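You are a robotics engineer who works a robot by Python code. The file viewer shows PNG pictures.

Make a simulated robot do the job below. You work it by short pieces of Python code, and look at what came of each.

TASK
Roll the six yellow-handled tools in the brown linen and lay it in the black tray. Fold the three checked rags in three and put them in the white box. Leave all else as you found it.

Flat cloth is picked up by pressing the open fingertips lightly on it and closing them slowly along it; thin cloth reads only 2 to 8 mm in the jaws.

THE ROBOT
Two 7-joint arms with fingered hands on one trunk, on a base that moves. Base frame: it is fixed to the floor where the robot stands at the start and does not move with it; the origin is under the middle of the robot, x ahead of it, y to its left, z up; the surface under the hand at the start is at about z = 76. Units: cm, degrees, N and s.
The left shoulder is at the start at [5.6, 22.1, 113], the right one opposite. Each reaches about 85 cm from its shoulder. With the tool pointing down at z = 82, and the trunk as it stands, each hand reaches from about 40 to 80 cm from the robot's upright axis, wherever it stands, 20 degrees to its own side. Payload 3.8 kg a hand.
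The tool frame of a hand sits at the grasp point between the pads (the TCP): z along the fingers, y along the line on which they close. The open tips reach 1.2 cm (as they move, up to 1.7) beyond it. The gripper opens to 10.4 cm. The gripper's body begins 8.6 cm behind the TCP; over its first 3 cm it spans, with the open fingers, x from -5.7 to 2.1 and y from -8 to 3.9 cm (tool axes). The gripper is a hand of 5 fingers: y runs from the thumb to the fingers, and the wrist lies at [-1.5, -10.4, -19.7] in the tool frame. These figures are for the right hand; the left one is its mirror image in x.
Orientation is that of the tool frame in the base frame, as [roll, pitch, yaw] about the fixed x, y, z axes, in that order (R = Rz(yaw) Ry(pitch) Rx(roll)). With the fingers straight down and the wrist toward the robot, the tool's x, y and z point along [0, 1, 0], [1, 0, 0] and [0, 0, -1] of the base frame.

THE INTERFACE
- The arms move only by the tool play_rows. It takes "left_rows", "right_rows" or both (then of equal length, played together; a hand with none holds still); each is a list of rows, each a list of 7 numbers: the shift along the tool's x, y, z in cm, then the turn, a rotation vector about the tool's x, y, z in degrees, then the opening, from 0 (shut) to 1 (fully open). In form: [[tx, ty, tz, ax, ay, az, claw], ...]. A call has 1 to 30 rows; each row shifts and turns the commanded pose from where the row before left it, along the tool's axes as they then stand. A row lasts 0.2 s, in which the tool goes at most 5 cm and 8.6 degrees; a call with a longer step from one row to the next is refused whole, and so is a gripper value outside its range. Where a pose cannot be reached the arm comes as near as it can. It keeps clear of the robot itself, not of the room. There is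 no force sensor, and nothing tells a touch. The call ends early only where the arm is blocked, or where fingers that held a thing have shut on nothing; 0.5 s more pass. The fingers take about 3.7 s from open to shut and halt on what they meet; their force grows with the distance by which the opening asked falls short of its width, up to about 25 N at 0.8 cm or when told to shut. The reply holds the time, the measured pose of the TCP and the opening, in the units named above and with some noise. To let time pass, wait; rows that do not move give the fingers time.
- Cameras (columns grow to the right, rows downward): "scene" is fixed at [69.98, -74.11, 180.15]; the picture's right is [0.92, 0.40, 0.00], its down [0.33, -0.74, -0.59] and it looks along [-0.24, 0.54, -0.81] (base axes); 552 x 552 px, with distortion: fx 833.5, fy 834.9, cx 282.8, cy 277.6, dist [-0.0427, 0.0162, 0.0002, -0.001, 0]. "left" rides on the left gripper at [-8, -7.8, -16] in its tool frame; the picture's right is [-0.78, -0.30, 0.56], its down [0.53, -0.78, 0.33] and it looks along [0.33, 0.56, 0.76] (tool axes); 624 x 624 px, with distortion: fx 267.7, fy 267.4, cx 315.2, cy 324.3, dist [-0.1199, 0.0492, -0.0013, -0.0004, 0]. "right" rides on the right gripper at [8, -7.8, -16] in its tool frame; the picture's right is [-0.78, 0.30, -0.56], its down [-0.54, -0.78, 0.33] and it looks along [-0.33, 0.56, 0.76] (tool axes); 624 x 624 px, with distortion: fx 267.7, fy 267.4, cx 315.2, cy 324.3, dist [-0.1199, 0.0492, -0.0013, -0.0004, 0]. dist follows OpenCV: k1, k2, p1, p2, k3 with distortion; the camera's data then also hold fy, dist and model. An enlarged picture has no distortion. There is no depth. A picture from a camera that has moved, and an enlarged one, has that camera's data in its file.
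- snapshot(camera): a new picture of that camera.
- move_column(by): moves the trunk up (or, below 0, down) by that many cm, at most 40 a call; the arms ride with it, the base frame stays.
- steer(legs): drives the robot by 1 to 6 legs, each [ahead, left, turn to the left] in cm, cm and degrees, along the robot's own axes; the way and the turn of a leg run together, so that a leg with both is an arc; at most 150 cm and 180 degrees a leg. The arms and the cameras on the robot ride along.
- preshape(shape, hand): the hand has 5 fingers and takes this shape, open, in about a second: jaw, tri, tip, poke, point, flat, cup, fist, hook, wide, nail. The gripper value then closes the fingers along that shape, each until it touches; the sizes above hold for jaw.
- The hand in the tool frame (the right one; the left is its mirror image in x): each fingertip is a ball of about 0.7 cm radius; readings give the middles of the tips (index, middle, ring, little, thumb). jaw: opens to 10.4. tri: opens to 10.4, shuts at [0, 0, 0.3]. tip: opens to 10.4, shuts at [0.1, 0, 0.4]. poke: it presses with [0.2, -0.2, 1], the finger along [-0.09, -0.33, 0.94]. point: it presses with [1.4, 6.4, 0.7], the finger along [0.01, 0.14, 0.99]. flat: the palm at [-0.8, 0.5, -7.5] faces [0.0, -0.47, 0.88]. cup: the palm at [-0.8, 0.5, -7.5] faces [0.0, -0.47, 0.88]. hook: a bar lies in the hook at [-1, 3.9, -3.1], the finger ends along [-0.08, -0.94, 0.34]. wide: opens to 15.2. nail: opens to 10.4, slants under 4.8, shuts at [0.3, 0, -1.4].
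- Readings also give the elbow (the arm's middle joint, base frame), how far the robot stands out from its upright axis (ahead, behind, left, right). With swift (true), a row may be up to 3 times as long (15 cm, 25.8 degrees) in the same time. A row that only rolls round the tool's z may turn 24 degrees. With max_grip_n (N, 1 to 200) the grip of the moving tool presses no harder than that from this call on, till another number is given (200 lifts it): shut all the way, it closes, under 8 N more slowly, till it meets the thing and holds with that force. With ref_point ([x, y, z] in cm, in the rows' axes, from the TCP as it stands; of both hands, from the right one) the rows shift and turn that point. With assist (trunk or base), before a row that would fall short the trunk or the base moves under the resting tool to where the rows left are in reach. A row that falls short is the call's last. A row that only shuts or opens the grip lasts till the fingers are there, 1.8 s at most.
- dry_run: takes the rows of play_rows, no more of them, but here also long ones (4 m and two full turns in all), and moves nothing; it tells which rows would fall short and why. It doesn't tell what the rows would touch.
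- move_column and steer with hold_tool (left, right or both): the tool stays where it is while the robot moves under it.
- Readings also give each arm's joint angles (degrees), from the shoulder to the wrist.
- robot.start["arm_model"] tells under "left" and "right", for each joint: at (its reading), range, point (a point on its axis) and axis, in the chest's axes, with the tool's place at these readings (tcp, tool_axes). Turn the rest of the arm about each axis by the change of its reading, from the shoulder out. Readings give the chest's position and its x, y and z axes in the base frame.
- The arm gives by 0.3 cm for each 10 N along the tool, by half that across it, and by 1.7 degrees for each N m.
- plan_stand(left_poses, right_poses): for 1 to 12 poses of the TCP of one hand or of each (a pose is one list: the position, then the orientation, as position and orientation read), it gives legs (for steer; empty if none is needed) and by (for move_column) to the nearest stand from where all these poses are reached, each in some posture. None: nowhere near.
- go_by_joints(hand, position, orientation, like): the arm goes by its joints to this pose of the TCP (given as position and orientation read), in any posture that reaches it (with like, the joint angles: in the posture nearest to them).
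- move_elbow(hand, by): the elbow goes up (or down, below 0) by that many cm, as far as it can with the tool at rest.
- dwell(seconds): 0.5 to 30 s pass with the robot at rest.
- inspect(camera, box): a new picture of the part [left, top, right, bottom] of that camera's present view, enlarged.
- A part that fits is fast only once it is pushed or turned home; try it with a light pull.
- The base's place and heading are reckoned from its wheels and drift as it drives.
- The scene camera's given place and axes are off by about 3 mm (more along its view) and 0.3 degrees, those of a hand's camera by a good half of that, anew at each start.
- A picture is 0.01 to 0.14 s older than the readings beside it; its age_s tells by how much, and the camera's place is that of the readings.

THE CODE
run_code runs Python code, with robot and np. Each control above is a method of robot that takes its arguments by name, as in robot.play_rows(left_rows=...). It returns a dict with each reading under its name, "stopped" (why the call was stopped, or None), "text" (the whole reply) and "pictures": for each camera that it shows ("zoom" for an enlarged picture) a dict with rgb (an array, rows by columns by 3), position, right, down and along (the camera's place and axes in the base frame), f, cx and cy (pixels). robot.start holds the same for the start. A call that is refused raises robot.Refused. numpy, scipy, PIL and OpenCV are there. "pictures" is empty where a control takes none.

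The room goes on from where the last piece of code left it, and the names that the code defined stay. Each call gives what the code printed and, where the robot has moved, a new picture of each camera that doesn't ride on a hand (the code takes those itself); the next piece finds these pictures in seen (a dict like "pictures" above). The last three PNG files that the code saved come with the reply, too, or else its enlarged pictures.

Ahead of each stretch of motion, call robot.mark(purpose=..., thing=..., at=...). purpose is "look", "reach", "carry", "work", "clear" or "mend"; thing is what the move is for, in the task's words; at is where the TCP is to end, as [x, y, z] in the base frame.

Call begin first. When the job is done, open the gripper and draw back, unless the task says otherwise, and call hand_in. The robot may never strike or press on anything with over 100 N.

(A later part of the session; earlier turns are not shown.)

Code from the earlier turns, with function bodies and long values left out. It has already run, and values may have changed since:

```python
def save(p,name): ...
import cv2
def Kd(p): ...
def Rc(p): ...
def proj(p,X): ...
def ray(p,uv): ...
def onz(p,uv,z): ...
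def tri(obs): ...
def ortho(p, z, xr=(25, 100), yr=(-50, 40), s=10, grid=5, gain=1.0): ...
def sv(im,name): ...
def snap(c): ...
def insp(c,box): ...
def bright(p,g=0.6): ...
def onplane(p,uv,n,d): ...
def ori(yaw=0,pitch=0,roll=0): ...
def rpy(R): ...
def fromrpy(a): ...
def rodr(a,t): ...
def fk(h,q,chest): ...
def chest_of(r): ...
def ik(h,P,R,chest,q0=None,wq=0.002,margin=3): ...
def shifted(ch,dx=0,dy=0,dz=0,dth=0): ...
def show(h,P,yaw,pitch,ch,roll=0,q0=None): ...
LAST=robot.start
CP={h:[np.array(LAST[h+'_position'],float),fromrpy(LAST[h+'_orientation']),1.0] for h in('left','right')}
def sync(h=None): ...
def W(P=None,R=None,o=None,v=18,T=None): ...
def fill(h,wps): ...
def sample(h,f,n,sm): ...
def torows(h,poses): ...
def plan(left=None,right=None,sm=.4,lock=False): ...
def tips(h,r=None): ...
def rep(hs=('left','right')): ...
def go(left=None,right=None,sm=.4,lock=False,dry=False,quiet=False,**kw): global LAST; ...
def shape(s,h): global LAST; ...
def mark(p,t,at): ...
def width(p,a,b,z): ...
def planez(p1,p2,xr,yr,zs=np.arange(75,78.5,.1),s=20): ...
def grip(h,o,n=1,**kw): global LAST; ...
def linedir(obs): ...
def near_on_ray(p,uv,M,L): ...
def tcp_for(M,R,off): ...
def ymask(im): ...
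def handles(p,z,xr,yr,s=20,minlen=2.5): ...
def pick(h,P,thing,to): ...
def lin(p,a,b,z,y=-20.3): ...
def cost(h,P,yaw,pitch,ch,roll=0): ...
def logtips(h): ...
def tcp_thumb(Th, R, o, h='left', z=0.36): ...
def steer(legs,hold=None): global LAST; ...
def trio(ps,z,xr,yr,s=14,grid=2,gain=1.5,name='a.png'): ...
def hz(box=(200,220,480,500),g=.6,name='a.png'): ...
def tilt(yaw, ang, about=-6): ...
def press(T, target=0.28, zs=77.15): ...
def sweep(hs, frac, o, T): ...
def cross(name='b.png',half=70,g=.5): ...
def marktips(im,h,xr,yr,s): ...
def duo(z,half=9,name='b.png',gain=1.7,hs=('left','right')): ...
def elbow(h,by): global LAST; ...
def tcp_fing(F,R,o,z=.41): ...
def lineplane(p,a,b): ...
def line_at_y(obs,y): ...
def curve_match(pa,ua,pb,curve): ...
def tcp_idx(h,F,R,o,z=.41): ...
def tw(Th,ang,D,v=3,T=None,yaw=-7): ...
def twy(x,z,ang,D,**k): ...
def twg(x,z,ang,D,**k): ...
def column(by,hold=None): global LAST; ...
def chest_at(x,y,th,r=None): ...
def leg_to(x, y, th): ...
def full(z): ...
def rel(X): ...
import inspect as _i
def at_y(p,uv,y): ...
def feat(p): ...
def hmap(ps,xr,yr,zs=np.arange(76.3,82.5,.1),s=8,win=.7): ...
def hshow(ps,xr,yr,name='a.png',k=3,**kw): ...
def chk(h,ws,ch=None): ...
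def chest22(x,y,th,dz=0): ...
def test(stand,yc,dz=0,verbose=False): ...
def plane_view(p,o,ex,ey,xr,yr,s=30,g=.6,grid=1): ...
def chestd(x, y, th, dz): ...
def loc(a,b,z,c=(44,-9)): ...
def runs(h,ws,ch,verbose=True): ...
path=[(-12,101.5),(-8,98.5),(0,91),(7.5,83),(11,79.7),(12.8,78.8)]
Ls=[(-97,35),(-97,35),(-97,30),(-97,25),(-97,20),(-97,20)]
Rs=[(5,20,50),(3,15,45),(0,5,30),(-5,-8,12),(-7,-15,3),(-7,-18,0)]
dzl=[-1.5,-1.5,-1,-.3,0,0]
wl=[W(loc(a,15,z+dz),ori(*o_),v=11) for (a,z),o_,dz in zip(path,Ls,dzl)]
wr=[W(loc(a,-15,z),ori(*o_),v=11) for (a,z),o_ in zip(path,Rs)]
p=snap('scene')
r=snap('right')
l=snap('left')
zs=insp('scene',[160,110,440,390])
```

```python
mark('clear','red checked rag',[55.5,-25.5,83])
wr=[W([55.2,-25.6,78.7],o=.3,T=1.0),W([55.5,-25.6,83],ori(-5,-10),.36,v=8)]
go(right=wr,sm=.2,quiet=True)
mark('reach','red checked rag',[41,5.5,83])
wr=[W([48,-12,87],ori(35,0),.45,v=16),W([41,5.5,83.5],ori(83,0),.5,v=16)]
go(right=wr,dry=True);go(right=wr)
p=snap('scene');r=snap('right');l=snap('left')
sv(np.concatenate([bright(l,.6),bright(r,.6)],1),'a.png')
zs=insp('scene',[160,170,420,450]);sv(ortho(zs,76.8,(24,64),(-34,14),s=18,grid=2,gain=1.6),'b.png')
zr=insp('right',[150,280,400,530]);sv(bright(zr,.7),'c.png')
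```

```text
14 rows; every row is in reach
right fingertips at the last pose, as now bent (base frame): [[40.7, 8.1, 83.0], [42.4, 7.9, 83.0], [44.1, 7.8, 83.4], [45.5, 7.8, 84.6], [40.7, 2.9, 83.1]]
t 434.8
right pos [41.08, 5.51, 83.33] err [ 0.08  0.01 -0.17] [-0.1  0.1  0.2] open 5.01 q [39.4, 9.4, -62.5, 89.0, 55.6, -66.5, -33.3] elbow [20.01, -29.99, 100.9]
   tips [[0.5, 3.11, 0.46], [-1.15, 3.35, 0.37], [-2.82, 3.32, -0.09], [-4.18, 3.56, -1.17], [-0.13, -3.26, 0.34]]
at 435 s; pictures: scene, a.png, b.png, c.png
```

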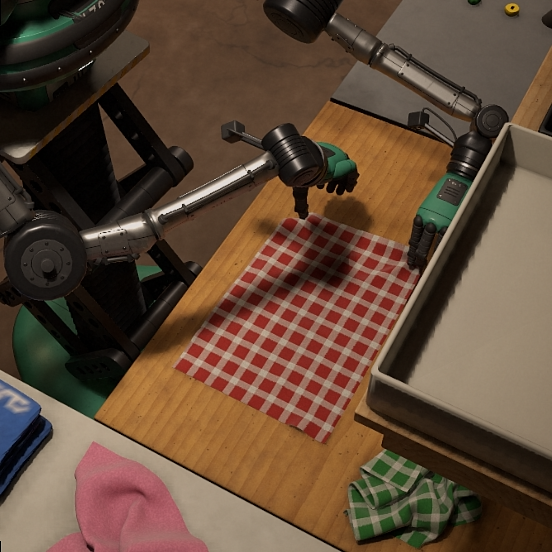

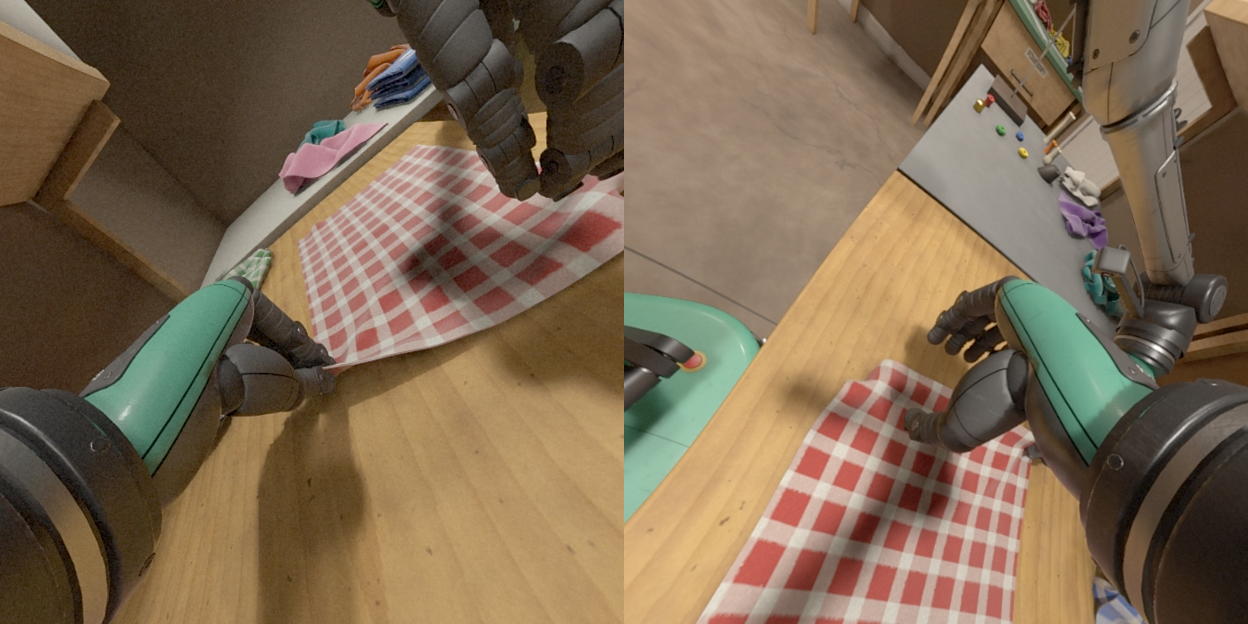

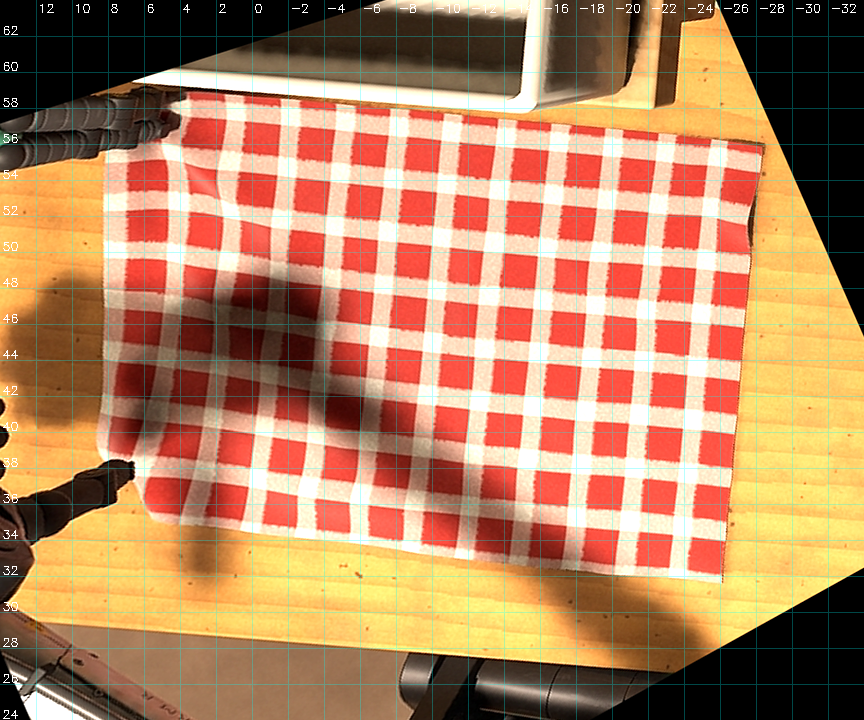

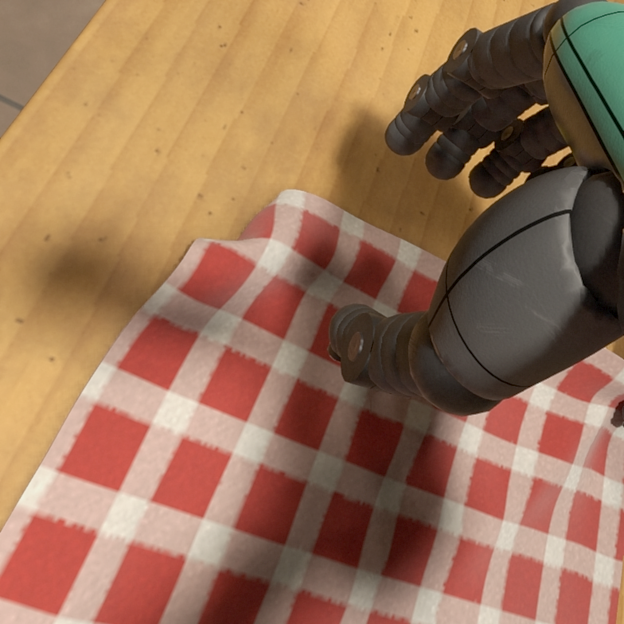

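```python
O=np.array([31.7,-26.1]);th=np.radians(-6.0);ea=np.array([np.cos(th),np.sin(th)]);eb=np.array([-np.sin(th),np.cos(th)])
def rg(a,b,z): return [*(O+a*ea+b*eb),z]
def down(T,bias,target=.25,zs=77.3):
    # press the open tips on the bench; bias = free-air z error of each hand
    go(**{h:[W([*v[0][:2],zs+1.8-bias[h]],v[1],v[2],v=10),W([*v[0][:2],zs-bias[h]],v=3.5)] for h,v in T.items()},lock=len(T)>1,sm=.3,quiet=True)
    for it in range(2):
        d={h:LAST[h+'_position'][2]-CP[h][0][2]-bias[h]-target for h in T}
        print({h:round(x+target,2) for h,x in d.items()})
        d={h:x for h,x in d.items() if abs(x)>.12}
        if not d: break
        go(**{h:[W(CP[h][0]+[0,0,x],v=2)] for h,x in d.items()},sm=0,quiet=True)
    rep(T.keys())
mark('reach','red checked rag',[40.6,5.1,77.5])
down({'right':([40.6,5.15],ori(85,.8),.54)},{'right':-.17},zs=77.3)
zr=insp('right',[200,290,400,490]);zs=insp('scene',[265,175,365,275])
sv(np.concatenate([bright(zr,.7),cv2.resize(bright(zs,.55),(624,624))],1),'a.png');print(tips('right').round(2))
```

```text
{'right': np.float64(0.09)}
{'right': np.float64(0.22)}
right pos [40.64, 5.19, 77.36] err [0.04 0.04 0.05] [-0.4  0.  -0.2] open 5.58 q [36.1, 8.7, -64.1, 81.0, 56.8, -59.7, -41.9] elbow [18.71, -29.4, 99.8]
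   tips [[0.6, 3.44, 0.42], [-1.15, 3.51, 0.43], [-2.77, 3.45, -0.02], [-4.18, 3.77, -1.11], [-0.01, -3.74, 0.32]]
[[40.35  8.67 76.96]
 [42.1   8.58 76.95]
 [43.71  8.37 77.4 ]
 [45.14  8.56 78.5 ]
 [40.31  1.47 77.01]]
at 437 s; pictures: scene, a.png
```

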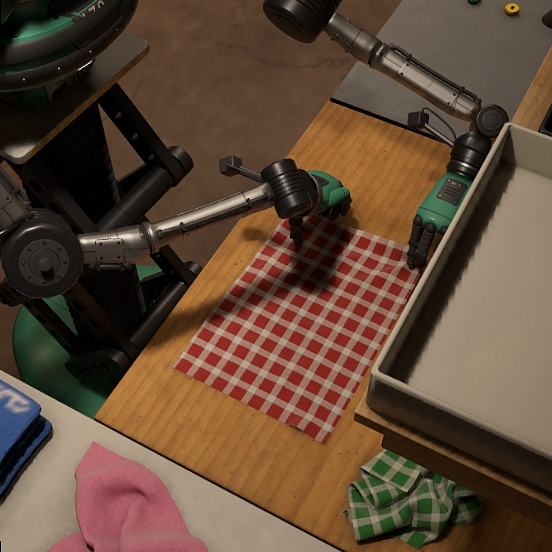

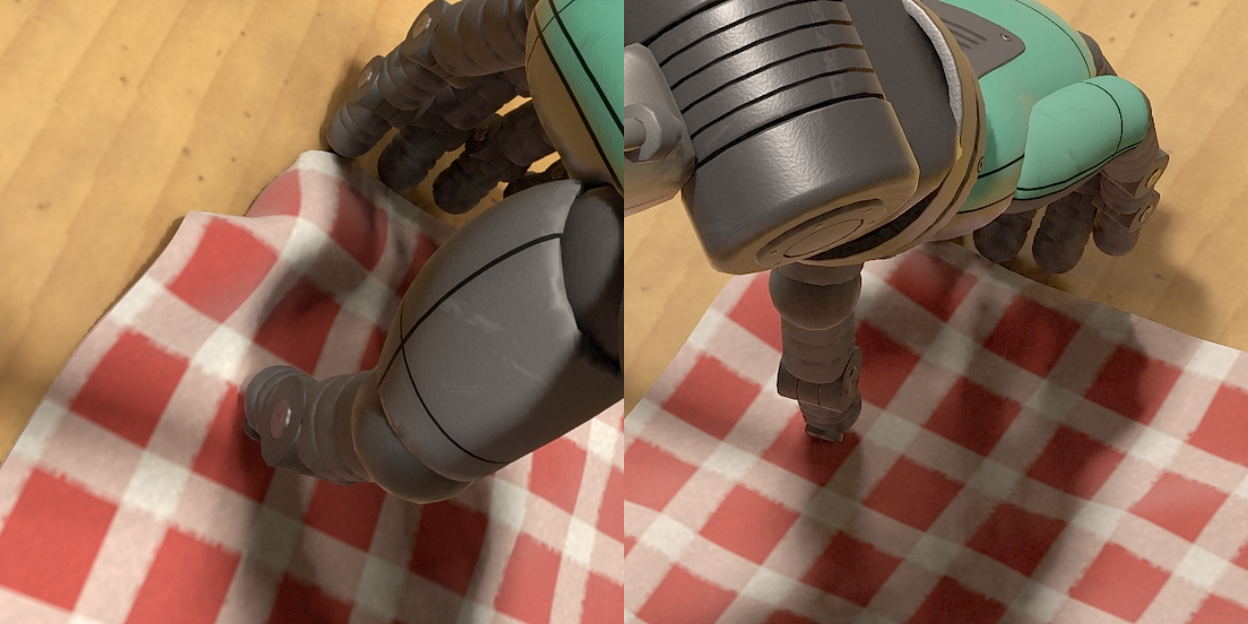

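```python
sweep(['right'],-.5,.05,2.2)
grip('right',0,1)
zr=insp('right',[200,290,400,490]);zs=insp('scene',[265,175,365,275])
sv(np.concatenate([bright(zr,.7),cv2.resize(bright(zs,.55),(624,624))],1),'a.png');print(tips('right').round(2))
```

```text
t 439.6
right pos [40.54, 3.83, 77.21] err [ 0.05 -0.05 -0.1 ] [-0.1  0.  -0.2] open 1.11 q [35.5, 11.0, -63.4, 82.7, 57.9, -59.8, -42.9] elbow [18.21, -30.5, 99.7]
   tips [[0.64, 1.24, 0.23], [-1.15, 0.95, 0.13], [-2.77, 0.91, 0.0], [-4.2, 1.11, -1.19], [0.2, 0.1, -0.14]]
right pos [40.52, 3.82, 77.26] err [ 0.03 -0.06 -0.05] [-0.1  0.1 -0.2] open 0.72 q [35.5, 11.0, -63.4, 82.7, 58.0, -59.8, -43.0] elbow [18.29, -30.49, 99.7]
   tips [[0.63, 1.26, 0.49], [-1.08, 0.9, 0.29], [-2.78, 0.77, 0.01], [-4.29, 0.87, -1.24], [0.2, 0.11, -0.07]]
[[40.01  5.14 76.79]
 [41.68  4.62 76.98]
 [43.36  4.33 77.25]
 [44.87  4.28 78.5 ]
 [40.33  3.95 77.33]]
at 441 s; pictures: scene, a.png
```

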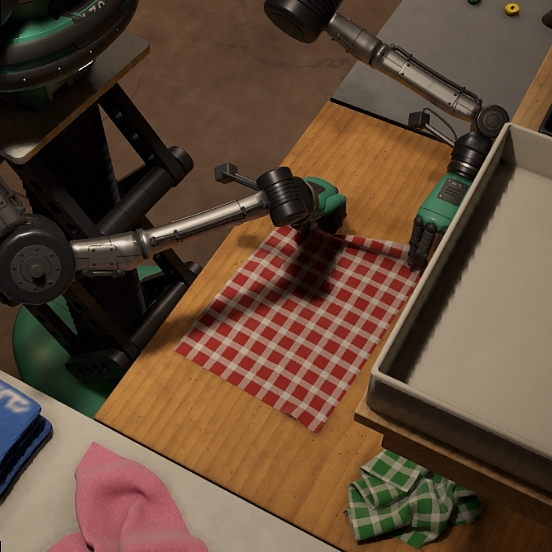

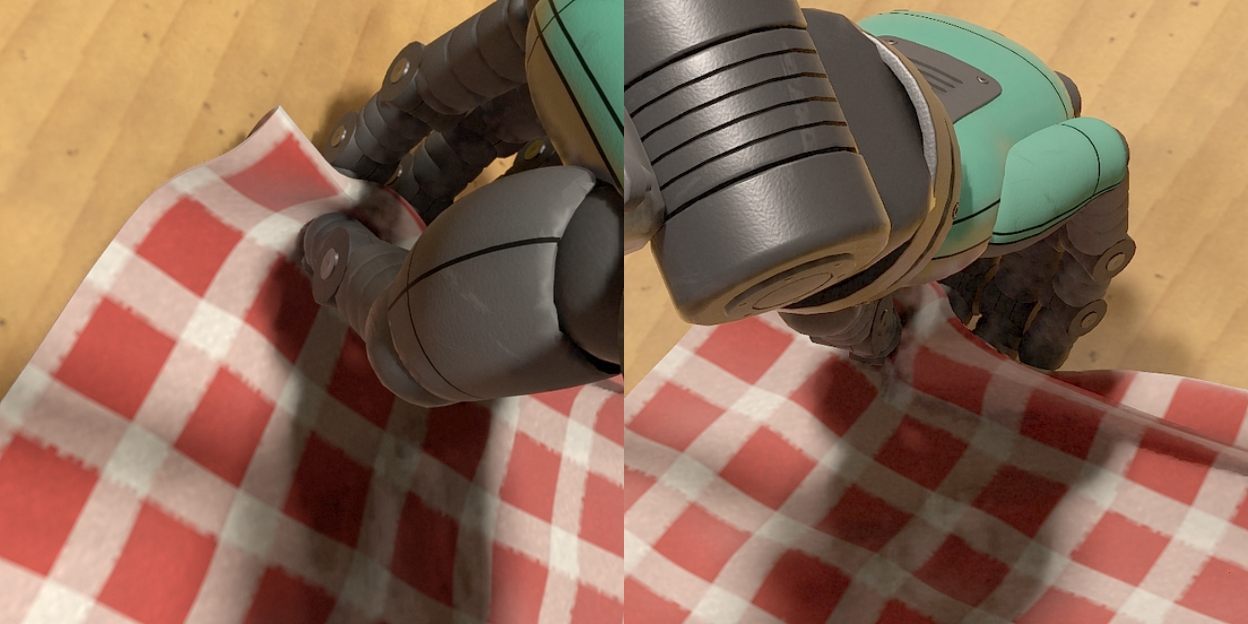

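```python
zs=insp('scene',[160,300,340,480]);sv(ortho(zs,76.8,(28,60),(-30,-14),s=24,grid=1,gain=1.6),'b.png')
p=snap('scene');print(onz(p,(175.5,350.5),76.7),onz(p,(317,432),76.7))
```

```text
[ 30.80356384 -23.45241342  76.7       ] [ 54.37781347 -27.0878992   76.7       ]
at 441 s; pictures: b.png
```

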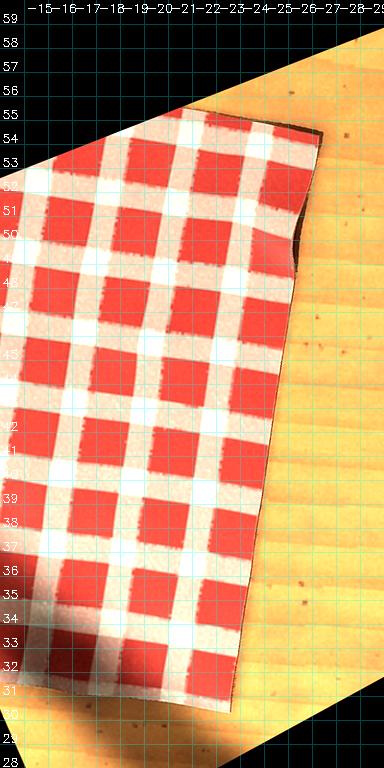

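```python
O=np.array([30.5,-23.5]);th=np.radians(-9.0);ea=np.array([np.cos(th),np.sin(th)]);eb=np.array([-np.sin(th),np.cos(th)])
mark('work','red checked rag',rg(23.2,13.5,80))
wl=[W(rg(23.3,28.5,83.5),ori(-99,10),v=8),W(rg(23.2,23,85.8),ori(-99,-5),v=8),W(rg(23.2,17.5,84),ori(-99,-20),v=8),W(rg(23.2,14,80.6),ori(-99,-30),v=6)]
wr=[W(rg(5.6,26.5,80.6),ori(82,10),v=8),W(rg(5.6,23,82.2),ori(81,25),v=8),W(rg(5.6,20.5,81.8),ori(81,40),v=8),W(rg(5.6,18.8,80.6),ori(81,50),v=6)]
go(left=wl,right=wr,lock=True,dry=True)
go(left=wl,right=wr,lock=True)
p=snap('scene');r=snap('right');l=snap('left')
sv(np.concatenate([bright(l,.6),bright(r,.6)],1),'a.png')
zs=insp('scene',[160,200,410,450]);sv(bright(zs,.55),'b.png')
```

```text
18 rows; every row is in reach
left fingertips at the last pose, as now bent (base frame): [[55.0, -13.5, 79.8], [56.7, -13.2, 80.2], [58.5, -13.7, 80.5], [59.9, -14.7, 81.5], [55.8, -12.8, 80.4]]
right fingertips at the last pose, as now bent (base frame): [[38.5, -4.5, 81.3], [40.2, -5.3, 80.9], [41.8, -5.9, 80.9], [43.1, -6.9, 81.8], [38.8, -5.8, 80.6]]
t 445.2
left pos [55.71, -13.33, 80.53] err [ 0.11 -0.03 -0.07] [-0.2  0.  -0. ] open 0.0 q [64.7, -11.8, -62.9, 26.0, 55.1, -74.0, -56.1] elbow [32.89, 6.3, 111.6]
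   tips [[-0.72, 0.66, 0.53], [0.94, 0.11, 0.37], [2.68, 0.04, 0.03], [4.29, 0.07, -1.25], [-0.02, -0.4, 0.4]]
right pos [39.04, -5.79, 80.42] err [ 0.07  0.02 -0.18] [0.  0.1 0.2] open 0.6 q [12.0, 22.0, -33.6, 77.5, 118.4, -64.5, -106.3] elbow [7.3, -35.3, 96.8]
   tips [[0.59, 1.37, 0.4], [-1.15, 0.65, 0.21], [-2.84, 0.47, 0.05], [-4.18, 0.71, -1.13], [0.2, 0.11, -0.07]]
at 445 s; pictures: scene, a.png, b.png
```

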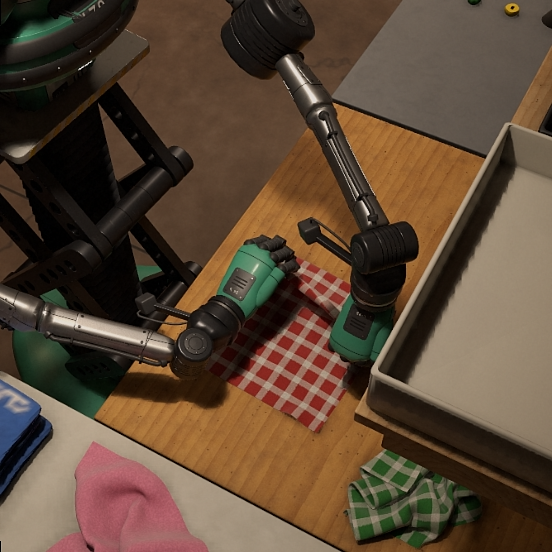

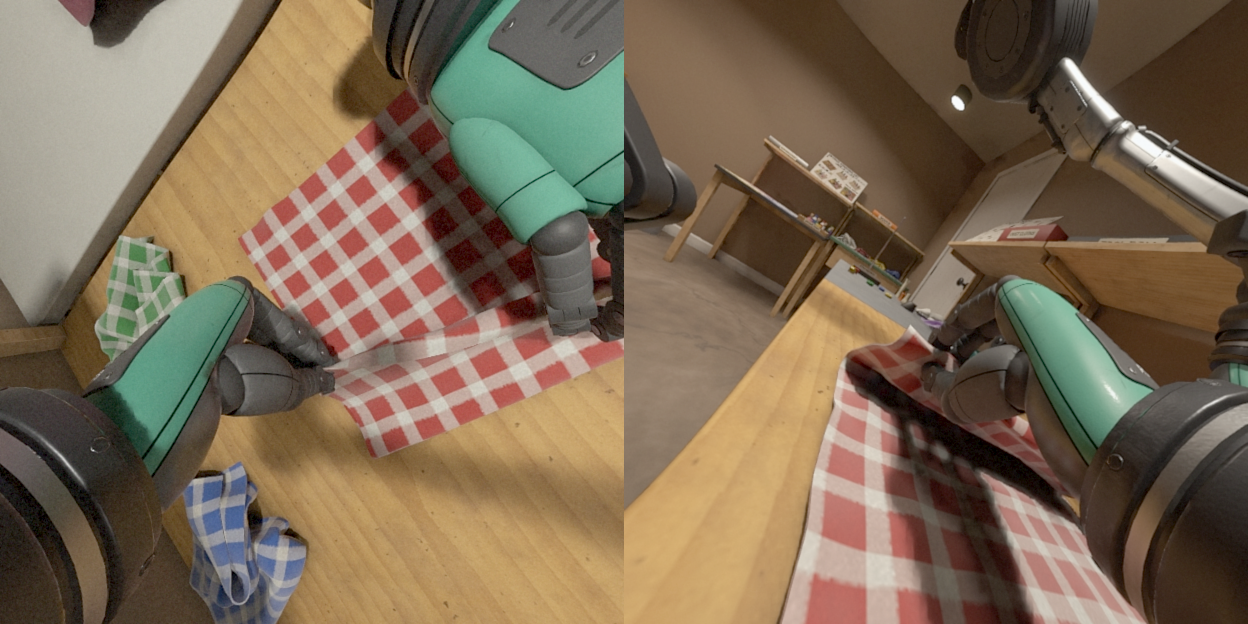

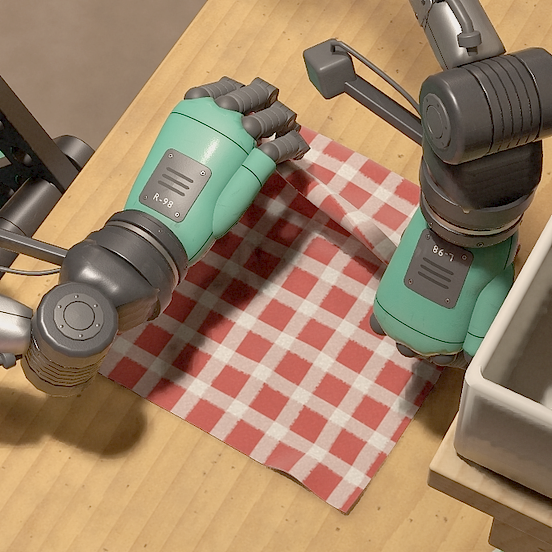

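```python
def ab(P): 
    d=np.array(P[:2])-O;return np.round([d@ea,d@eb,P[2]],1)
for nm,q_,uv in (('fold far',l,(375,457)),('fold mid',l,(560,385)),('fold near',r,(221,362)),('K4',l,(239,240)),('C2',l,(412,88))):
    print(nm,ab(onz(q_,uv,77.3 if 'fold' in nm else 76.7)))
print(ab(onz(zs,(420,190),77.3)),ab(onz(zs,(305,128),77.3)))
zr=insp('right',[200,290,400,490]);zl=insp('left',[300,270,620,590])
sv(np.concatenate([bright(zl,.7),bright(zr,.6)],1),'a.png')
```

```text
fold far [24.6 22.5 77.3]
fold mid [10.3 23.3 77.3]
fold near [ 0.1 20.4 77.3]
K4 [24.9 -0.4 76.7]
C2 [ 6.5 -0.1 76.7]
[16.  23.2 77.3] [ 6.5 23.5 77.3]
at 445 s; pictures: a.png
```

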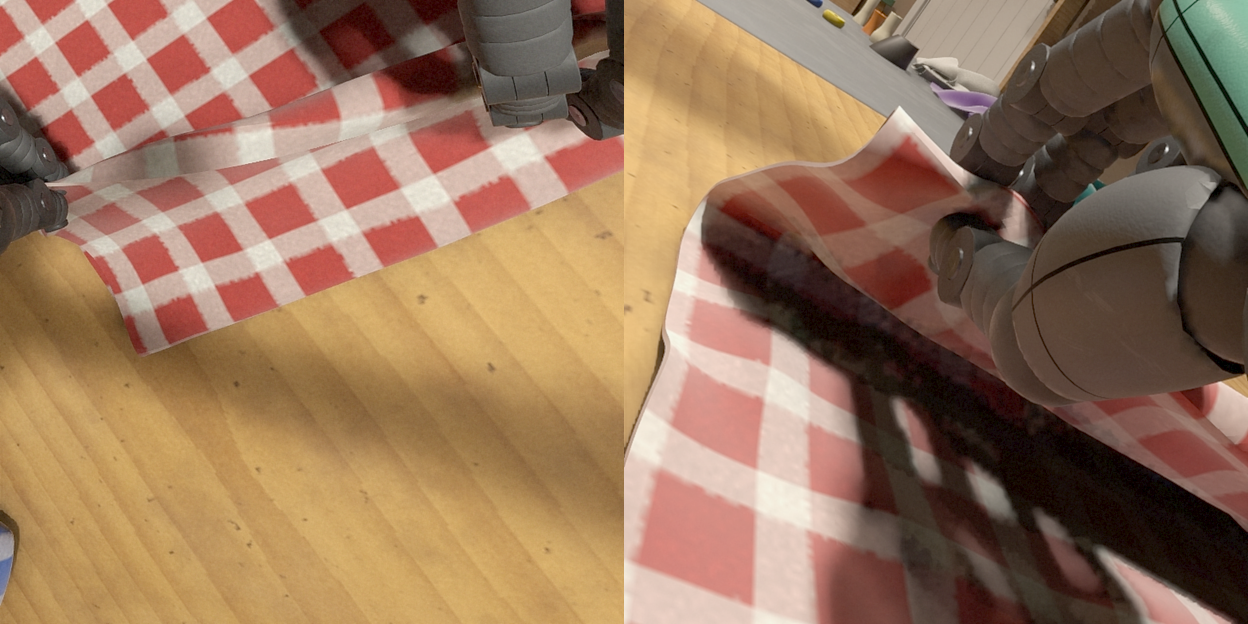

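```python
mark('clear','red checked rag',rg(5.6,11,83))
go(right=[W(rg(5.6,18.5,80.8),o=.45,T=1.6),W(rg(5.6,13,81.8),o=.5,v=7)],sm=.3)
zr=insp('right',[150,250,450,550]);zl=insp('left',[300,230,620,550])
sv(np.concatenate([bright(zl,.7),bright(zr,.6)],1),'a.png')
```

```text
t 450.0
right pos [38.12, -11.58, 81.69] err [ 0.06 -0.04 -0.11] [0.  0.1 0.1] open 4.98 q [9.5, 28.1, -28.6, 80.6, 121.5, -69.4, -105.6] elbow [5.69, -38.21, 97.82]
   tips [[0.65, 3.2, 0.42], [-1.17, 3.11, 0.34], [-2.84, 3.2, 0.06], [-4.22, 3.5, -1.24], [0.04, -3.44, 0.26]]
at 450 s; pictures: scene, a.png
```

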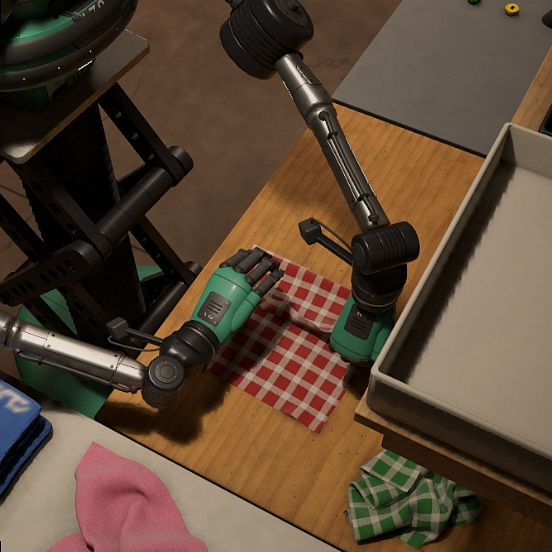

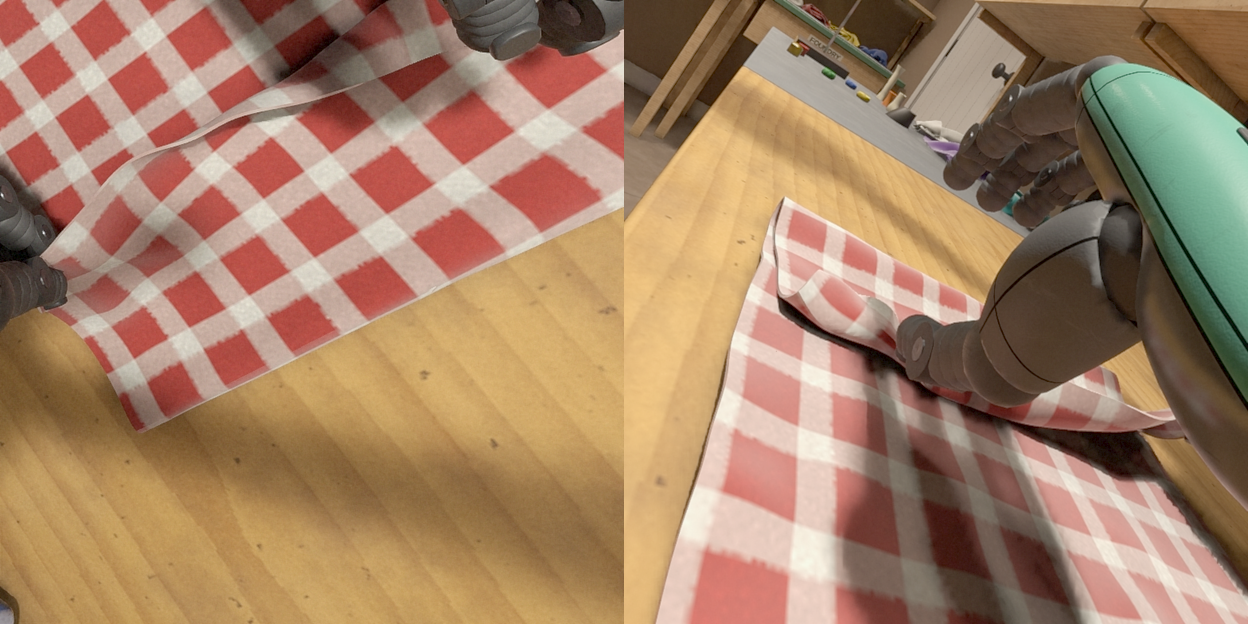

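```python
zs=insp('scene',[235,235,345,345]);zl=insp('left',[430,190,624,384]);zr=insp('right',[200,330,330,460])
sv(np.concatenate([bright(zl,.7),bright(zr,.6)],1),'a.png');sv(bright(zs,.5),'b.png')
```

```text
at 450 s; pictures: a.png, b.png
```

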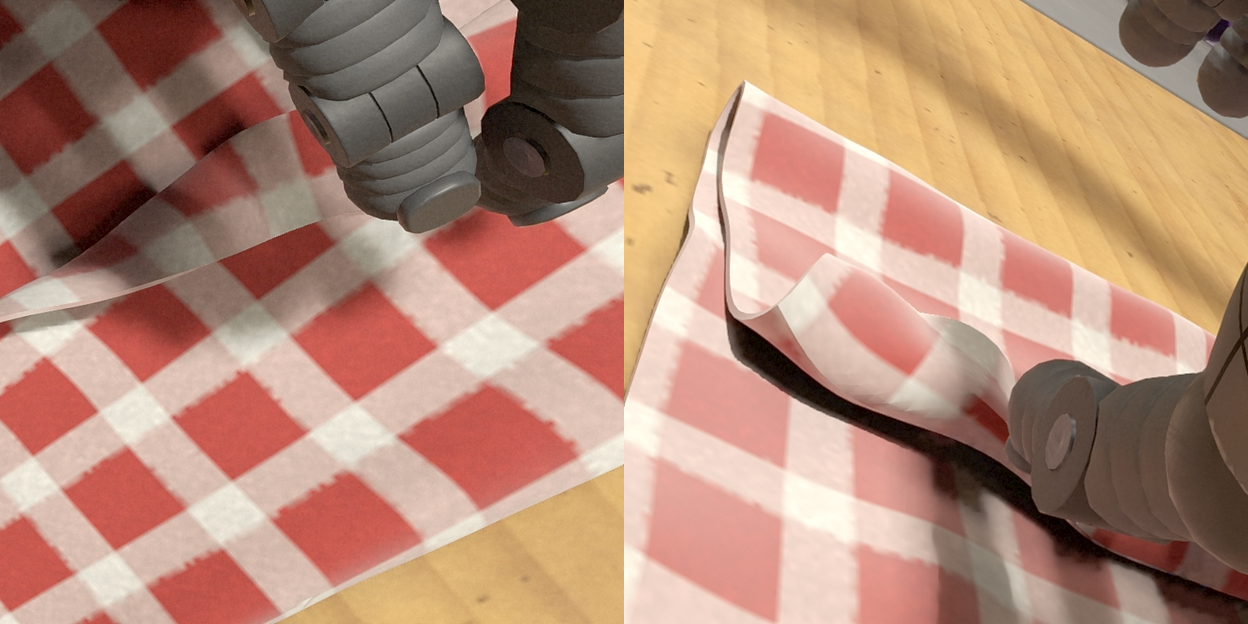

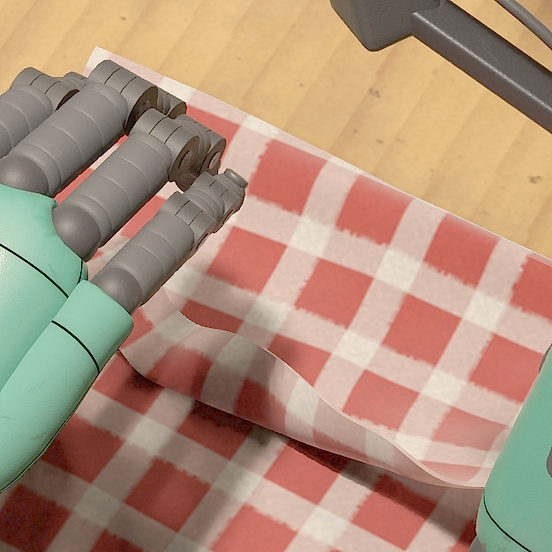

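```python
def match(p1,uv,p2,poly,zr_=(76.5,84)):
    poly=np.array(poly,float);D=np.concatenate([np.linspace(poly[i],poly[i+1],40) for i in range(len(poly)-1)])
    zs_=np.arange(*zr_,.02);P=np.array([onz(p1,uv,z_) for z_ in zs_]);U=proj(p2,P)
    d=np.linalg.norm(U[:,None]-D[None],axis=2).min(1);i=d.argmin();return P[i],round(d[i],1)
hemL=[(0,320),(60,310),(130,293),(190,270),(250,245),(310,225),(360,213)]
for uv in [(195,325),(225,331),(250,340),(285,363),(320,395),(380,437)]:
    P,d=match(zs,uv,zl,hemL);print(uv,ab(P),d)
hemR=[(205,253),(250,275),(295,315),(340,325),(370,345),(388,372)]
for uv in [(165,285),(170,305),(195,325)]:
    P,d=match(zs,uv,zr,hemR);print('R',uv,ab(P),d)
for z_ in (77.5,78,78.5,79): print(z_,ab(onz(zr,(205,253),z_)),ab(onz(zr,(125,318),z_)),ab(onz(zr,(295,315),z_)),ab(onz(zr,(120,82),z_)))
print([ab(t) for t in tips('right')])
```

```text
(195, 325) [ 7.6 14.9 77.2] 0.4
(225, 331) [ 8.9 14.5 78.4] 0.3
(250, 340) [ 9.9 14.3 79. ] 0.4
(285, 363) [11.3 14.  79.2] 0.5
(320, 395) [12.8 13.6 79.4] 0.2
(380, 437) [14.8 13.6 78.8] 47.0
R (165, 285) [ 6.  15.7 77.2] 0.3
R (170, 305) [ 6.5 15.2 77. ] 3.2
R (195, 325) [ 7.3 15.3 76.5] 46.8
77.5 [ 2.4 15.1 77.5] [ 1.3 12.  77.5] [ 4.2 14.6 77.5] [ 0.2 20.5 77.5]
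78 [ 2.1 14.  78. ] [ 1. 11. 78.] [ 3.8 13.5 78. ] [ 0.1 19.  78. ]
78.5 [ 1.9 12.8 78.5] [ 0.8 10.1 78.5] [ 3.4 12.4 78.5] [-0.1 17.6 78.5]
79 [ 1.6 11.7 79. ] [ 0.6  9.1 79. ] [ 3.  11.3 79. ] [-0.2 16.1 79. ]
[array([ 5. , 15.3, 83.9]), array([ 6.8, 15.2, 83.9]), array([ 8.5, 15.1, 84.1]), array([ 9.9, 14.3, 85.2]), array([ 5.6, 11. , 78.9])]
at 450 s; pictures: none, as the robot has not moved
```

```python
mark('clear','red checked rag',rg(23.2,10,86))
go(left=[W(rg(23.4,12.6,79.0),v=4),W(rg(23.4,12.0,79.4),o=.3,T=1.1),W(rg(23.2,9.5,81.5),o=.36,v=6),W(rg(23,14,89),ori(-99,5),.5,v=10)],sm=.3)
zs=insp('scene',[235,230,385,380]);zl=insp('left',[330,200,624,494]);zr=insp('right',[200,330,330,460])
sv(np.concatenate([bright(zl,.7),bright(zr,.6)],1),'a.png');sv(bright(zs,.5),'b.png')
```

```text
t 451.2
left pos [55.65, -13.87, 79.75] err [ 0.24 -0.6  -9.25] [34.6 -5.8  0.1] open 0.0 q [66.3, -16.5, -62.5, 16.8, 55.3, -70.7, -59.2] elbow [32.09, 4.13, 112.6]
   tips [[-0.72, 0.66, 0.53], [0.94, 0.11, 0.37], [2.68, 0.04, 0.03], [4.29, 0.07, -1.25], [-0.02, -0.4, 0.4]]
at 451 s; pictures: scene, a.png, b.png
```

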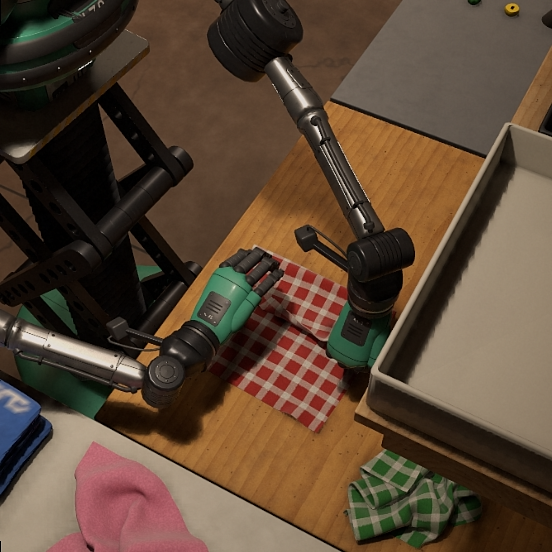

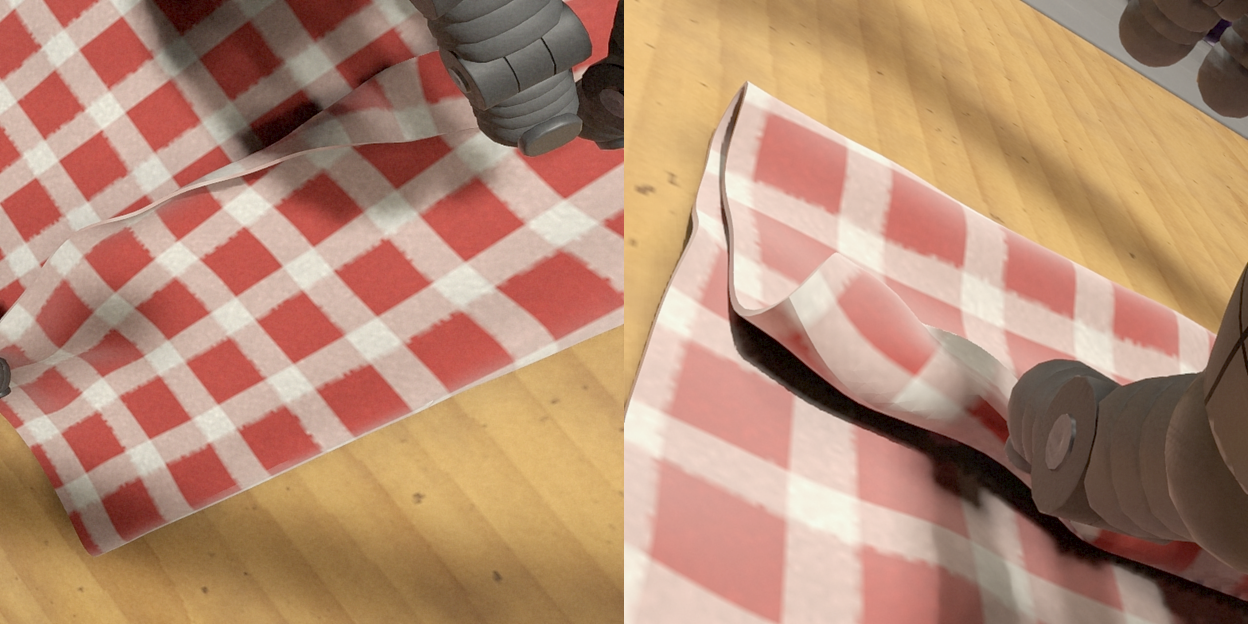

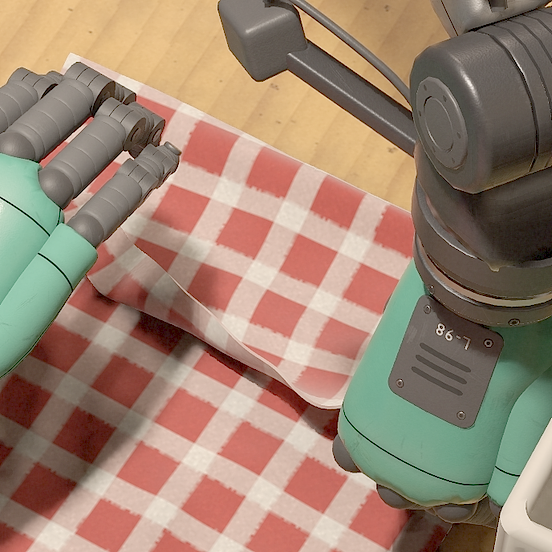

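```python
print(LAST['text'][:600])
sync('left');CP['left'][2]=0
def go(left=None,right=None,sm=.4,lock=False,dry=False,quiet=False,force=False,**kw):
    global LAST
    S,n=plan(left,right,sm,lock)
    st=max(1,int(np.ceil(n/29)))
    rows={h+'_rows':torows(h,S[h][st-1::st]+S[h][-1:]) for h in S}
    t=robot.dry_run(**rows)['text']
    if dry: print(n,'rows;',t.split('\n')[0] if 'every row' in t else t);return S
    if 'every row is in reach' not in t and not force:
        print('NOT RUN',n,t);return False
    k=int(np.ceil(n/30));step=int(np.ceil(n/k))
    for i in range(0,n,step):
        rows={h+'_rows':torows(h,S[h][i:i+step]) for h in S}
        LAST=robot.play_rows(**rows,**kw)
        for h in S: CP[h]=list(S[h][min(n,i+step)-1])
        bad=[h for h in S if np.linalg.norm(np.array(LAST[h+'_position'])-CP[h][0])>1.6]
        if LAST['stopped'] or bad:
            print('STOPPED',bad,LAST['stopped'],LAST['text'][:400])
            for h in S: sync(h)
            return False
    if not quiet: print('t',LAST['clock']);rep(S.keys())
    return True
print(CP['left'])
go(left=[W(rg(23.3,12.8,79.3),ori(-99,-22),v=4),W(rg(23.3,12.2,79.6),ori(-99,-18),o=.3,T=1.1),W(rg(23,10.5,82),ori(-99,-12),o=.36,v=6),W(rg(23,14,89),ori(-99,5),.5,v=10)],sm=.3,dry=True);
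```

```text
clock: 451.2
left_position: [55.65, -13.87, 79.75]
left_orientation: [-149.9, -0.3, -9.0]
left_opening: 0.0
left_shape: jaw
left_fingertips: [[-0.72, 0.66, 0.53], [0.94, 0.11, 0.37], [2.68, 0.04, 0.03], [4.29, 0.07, -1.25], [-0.02, -0.4, 0.4]]
left_joint angles: [66.3, -16.5, -62.5, 16.8, 55.3, -70.7, -59.2]
left_elbow: [32.09, 4.13, 112.6]
left hand out of reach, approached as far as the arm can: row 3 (row 3: the arm is stretched; short by 0.8 cm and 0.0 degrees)
right_position: [38.09, -11.51, 81.66]
right_orientation: [130.0, -0.1, 171.1]
right_opening: 4.98
right_shape: jaw
right_fingerti
[array([ 55.65, -13.87,  79.75]), array([[ 0.9876748 , -0.13274594,  0.08292769],
       [-0.15643232, -0.85491075,  0.49462768],
       [ 0.00523596, -0.50150386, -0.86513956]]), 0]
15 rows; every row is in reach
at 451 s; pictures: scene
```

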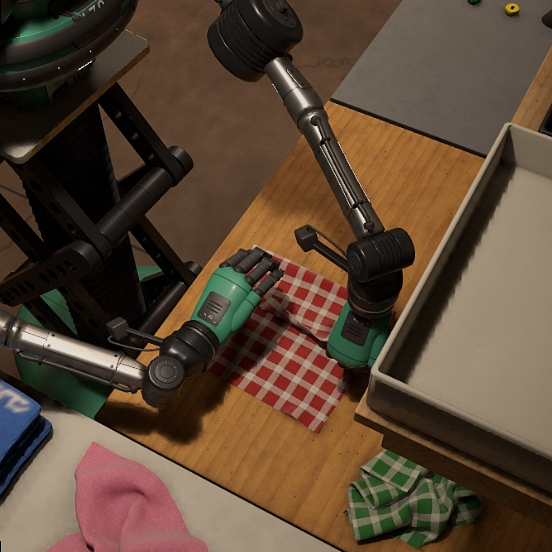

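```python
mark('clear','red checked rag',rg(23,14,89))
go(left=[W(rg(23.3,12.8,79.3),ori(-99,-22),v=4),W(rg(23.3,12.2,79.6),ori(-99,-18),o=.3,T=1.1),W(rg(23,10.5,82),ori(-99,-12),o=.36,v=6),W(rg(23,16,89),ori(-99,5),.5,v=10)],sm=.3)
zs=insp('scene',[235,230,385,380]);l=snap('left');zr=insp('right',[200,330,330,460])
sv(np.concatenate([bright(l,.7),bright(zr,.6)],1),'a.png');sv(bright(zs,.5),'b.png')
```

```text
t 454.7
left pos [55.8, -11.25, 89.02] err [0.08 0.04 0.02] [ 0.3  0.1 -0.3] open 5.04 q [62.8, 21.0, -65.8, 64.6, 95.2, -64.5, -61.1] elbow [35.1, 22.6, 110.51]
   tips [[-0.57, 3.29, 0.44], [1.15, 3.27, 0.32], [2.77, 3.29, 0.04], [4.24, 3.65, -1.19], [0.03, -3.43, 0.32]]
at 455 s; pictures: scene, a.png, b.png
```

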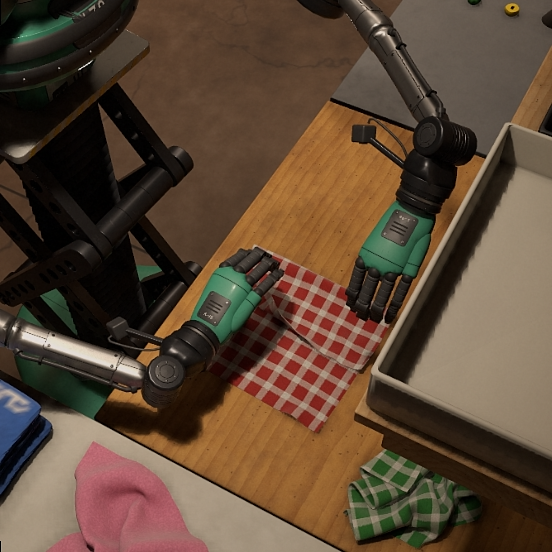

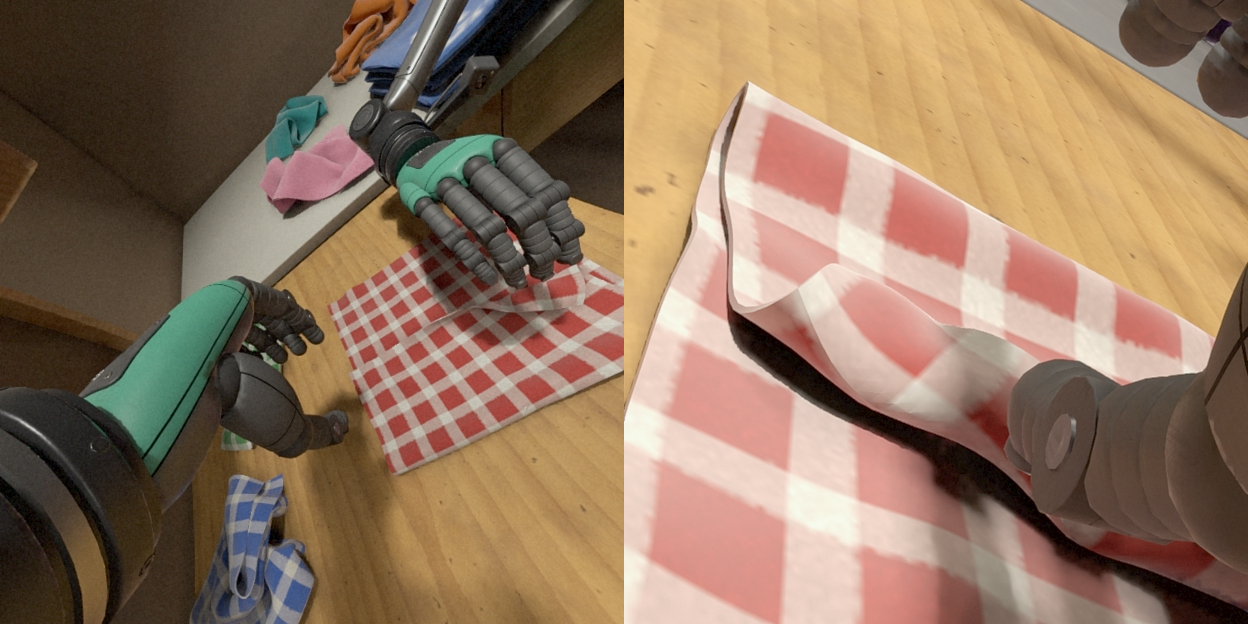

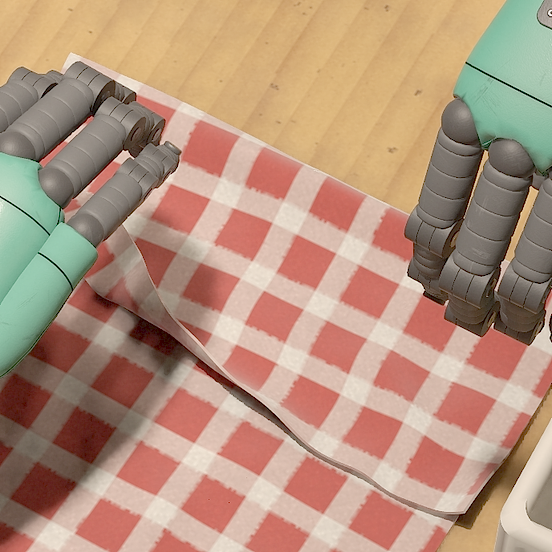

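```python
mark('mend','red checked rag',rg(13,15,84))
wr=[W(rg(7,5,85),ori(81,30),v=12),W(rg(15,-2,86),ori(81,12),v=12),W(rg(21.5,0,85),ori(81,0),.54,v=12)]
wl=[W(rg(22,18,88),ori(-99,10),v=12),W(rg(18,17,86),ori(-99,15),v=12),W(rg(13,15.5,83.5),ori(-99,15),.5,v=12)]
go(left=wl,right=wr,lock=True)
zs=insp('scene',[215,225,345,355]);l=snap('left');zl=insp('left',[330,280,560,510])
sv(np.concatenate([bright(l,.7),bright(zl,.7)],1),'a.png');sv(bright(zs,.5),'b.png')
```

```text
t 458.0
left pos [45.79, -10.22, 83.55] err [0.03 0.   0.05] [ 0.   0.3 -0.2] open 5.04 q [46.0, 34.4, -65.3, 87.2, 97.9, -50.1, -62.9] elbow [29.6, 29.9, 105.8]
   tips [[-0.57, 3.29, 0.44], [1.15, 3.27, 0.32], [2.77, 3.29, 0.04], [4.24, 3.65, -1.19], [0.03, -3.43, 0.32]]
right pos [51.77, -26.88, 84.85] err [ 0.03 -0.02 -0.15] [-0.1  0.  -0. ] open 5.43 q [47.3, 33.0, -44.6, 69.5, 85.1, -77.3, -73.1] elbow [19.11, -41.98, 106.68]
   tips [[0.61, 3.46, 0.34], [-1.11, 3.47, 0.3], [-2.77, 3.49, 0.07], [-4.3, 3.79, -1.18], [0.0, -3.48, 0.27]]
at 458 s; pictures: scene, a.png, b.png
```

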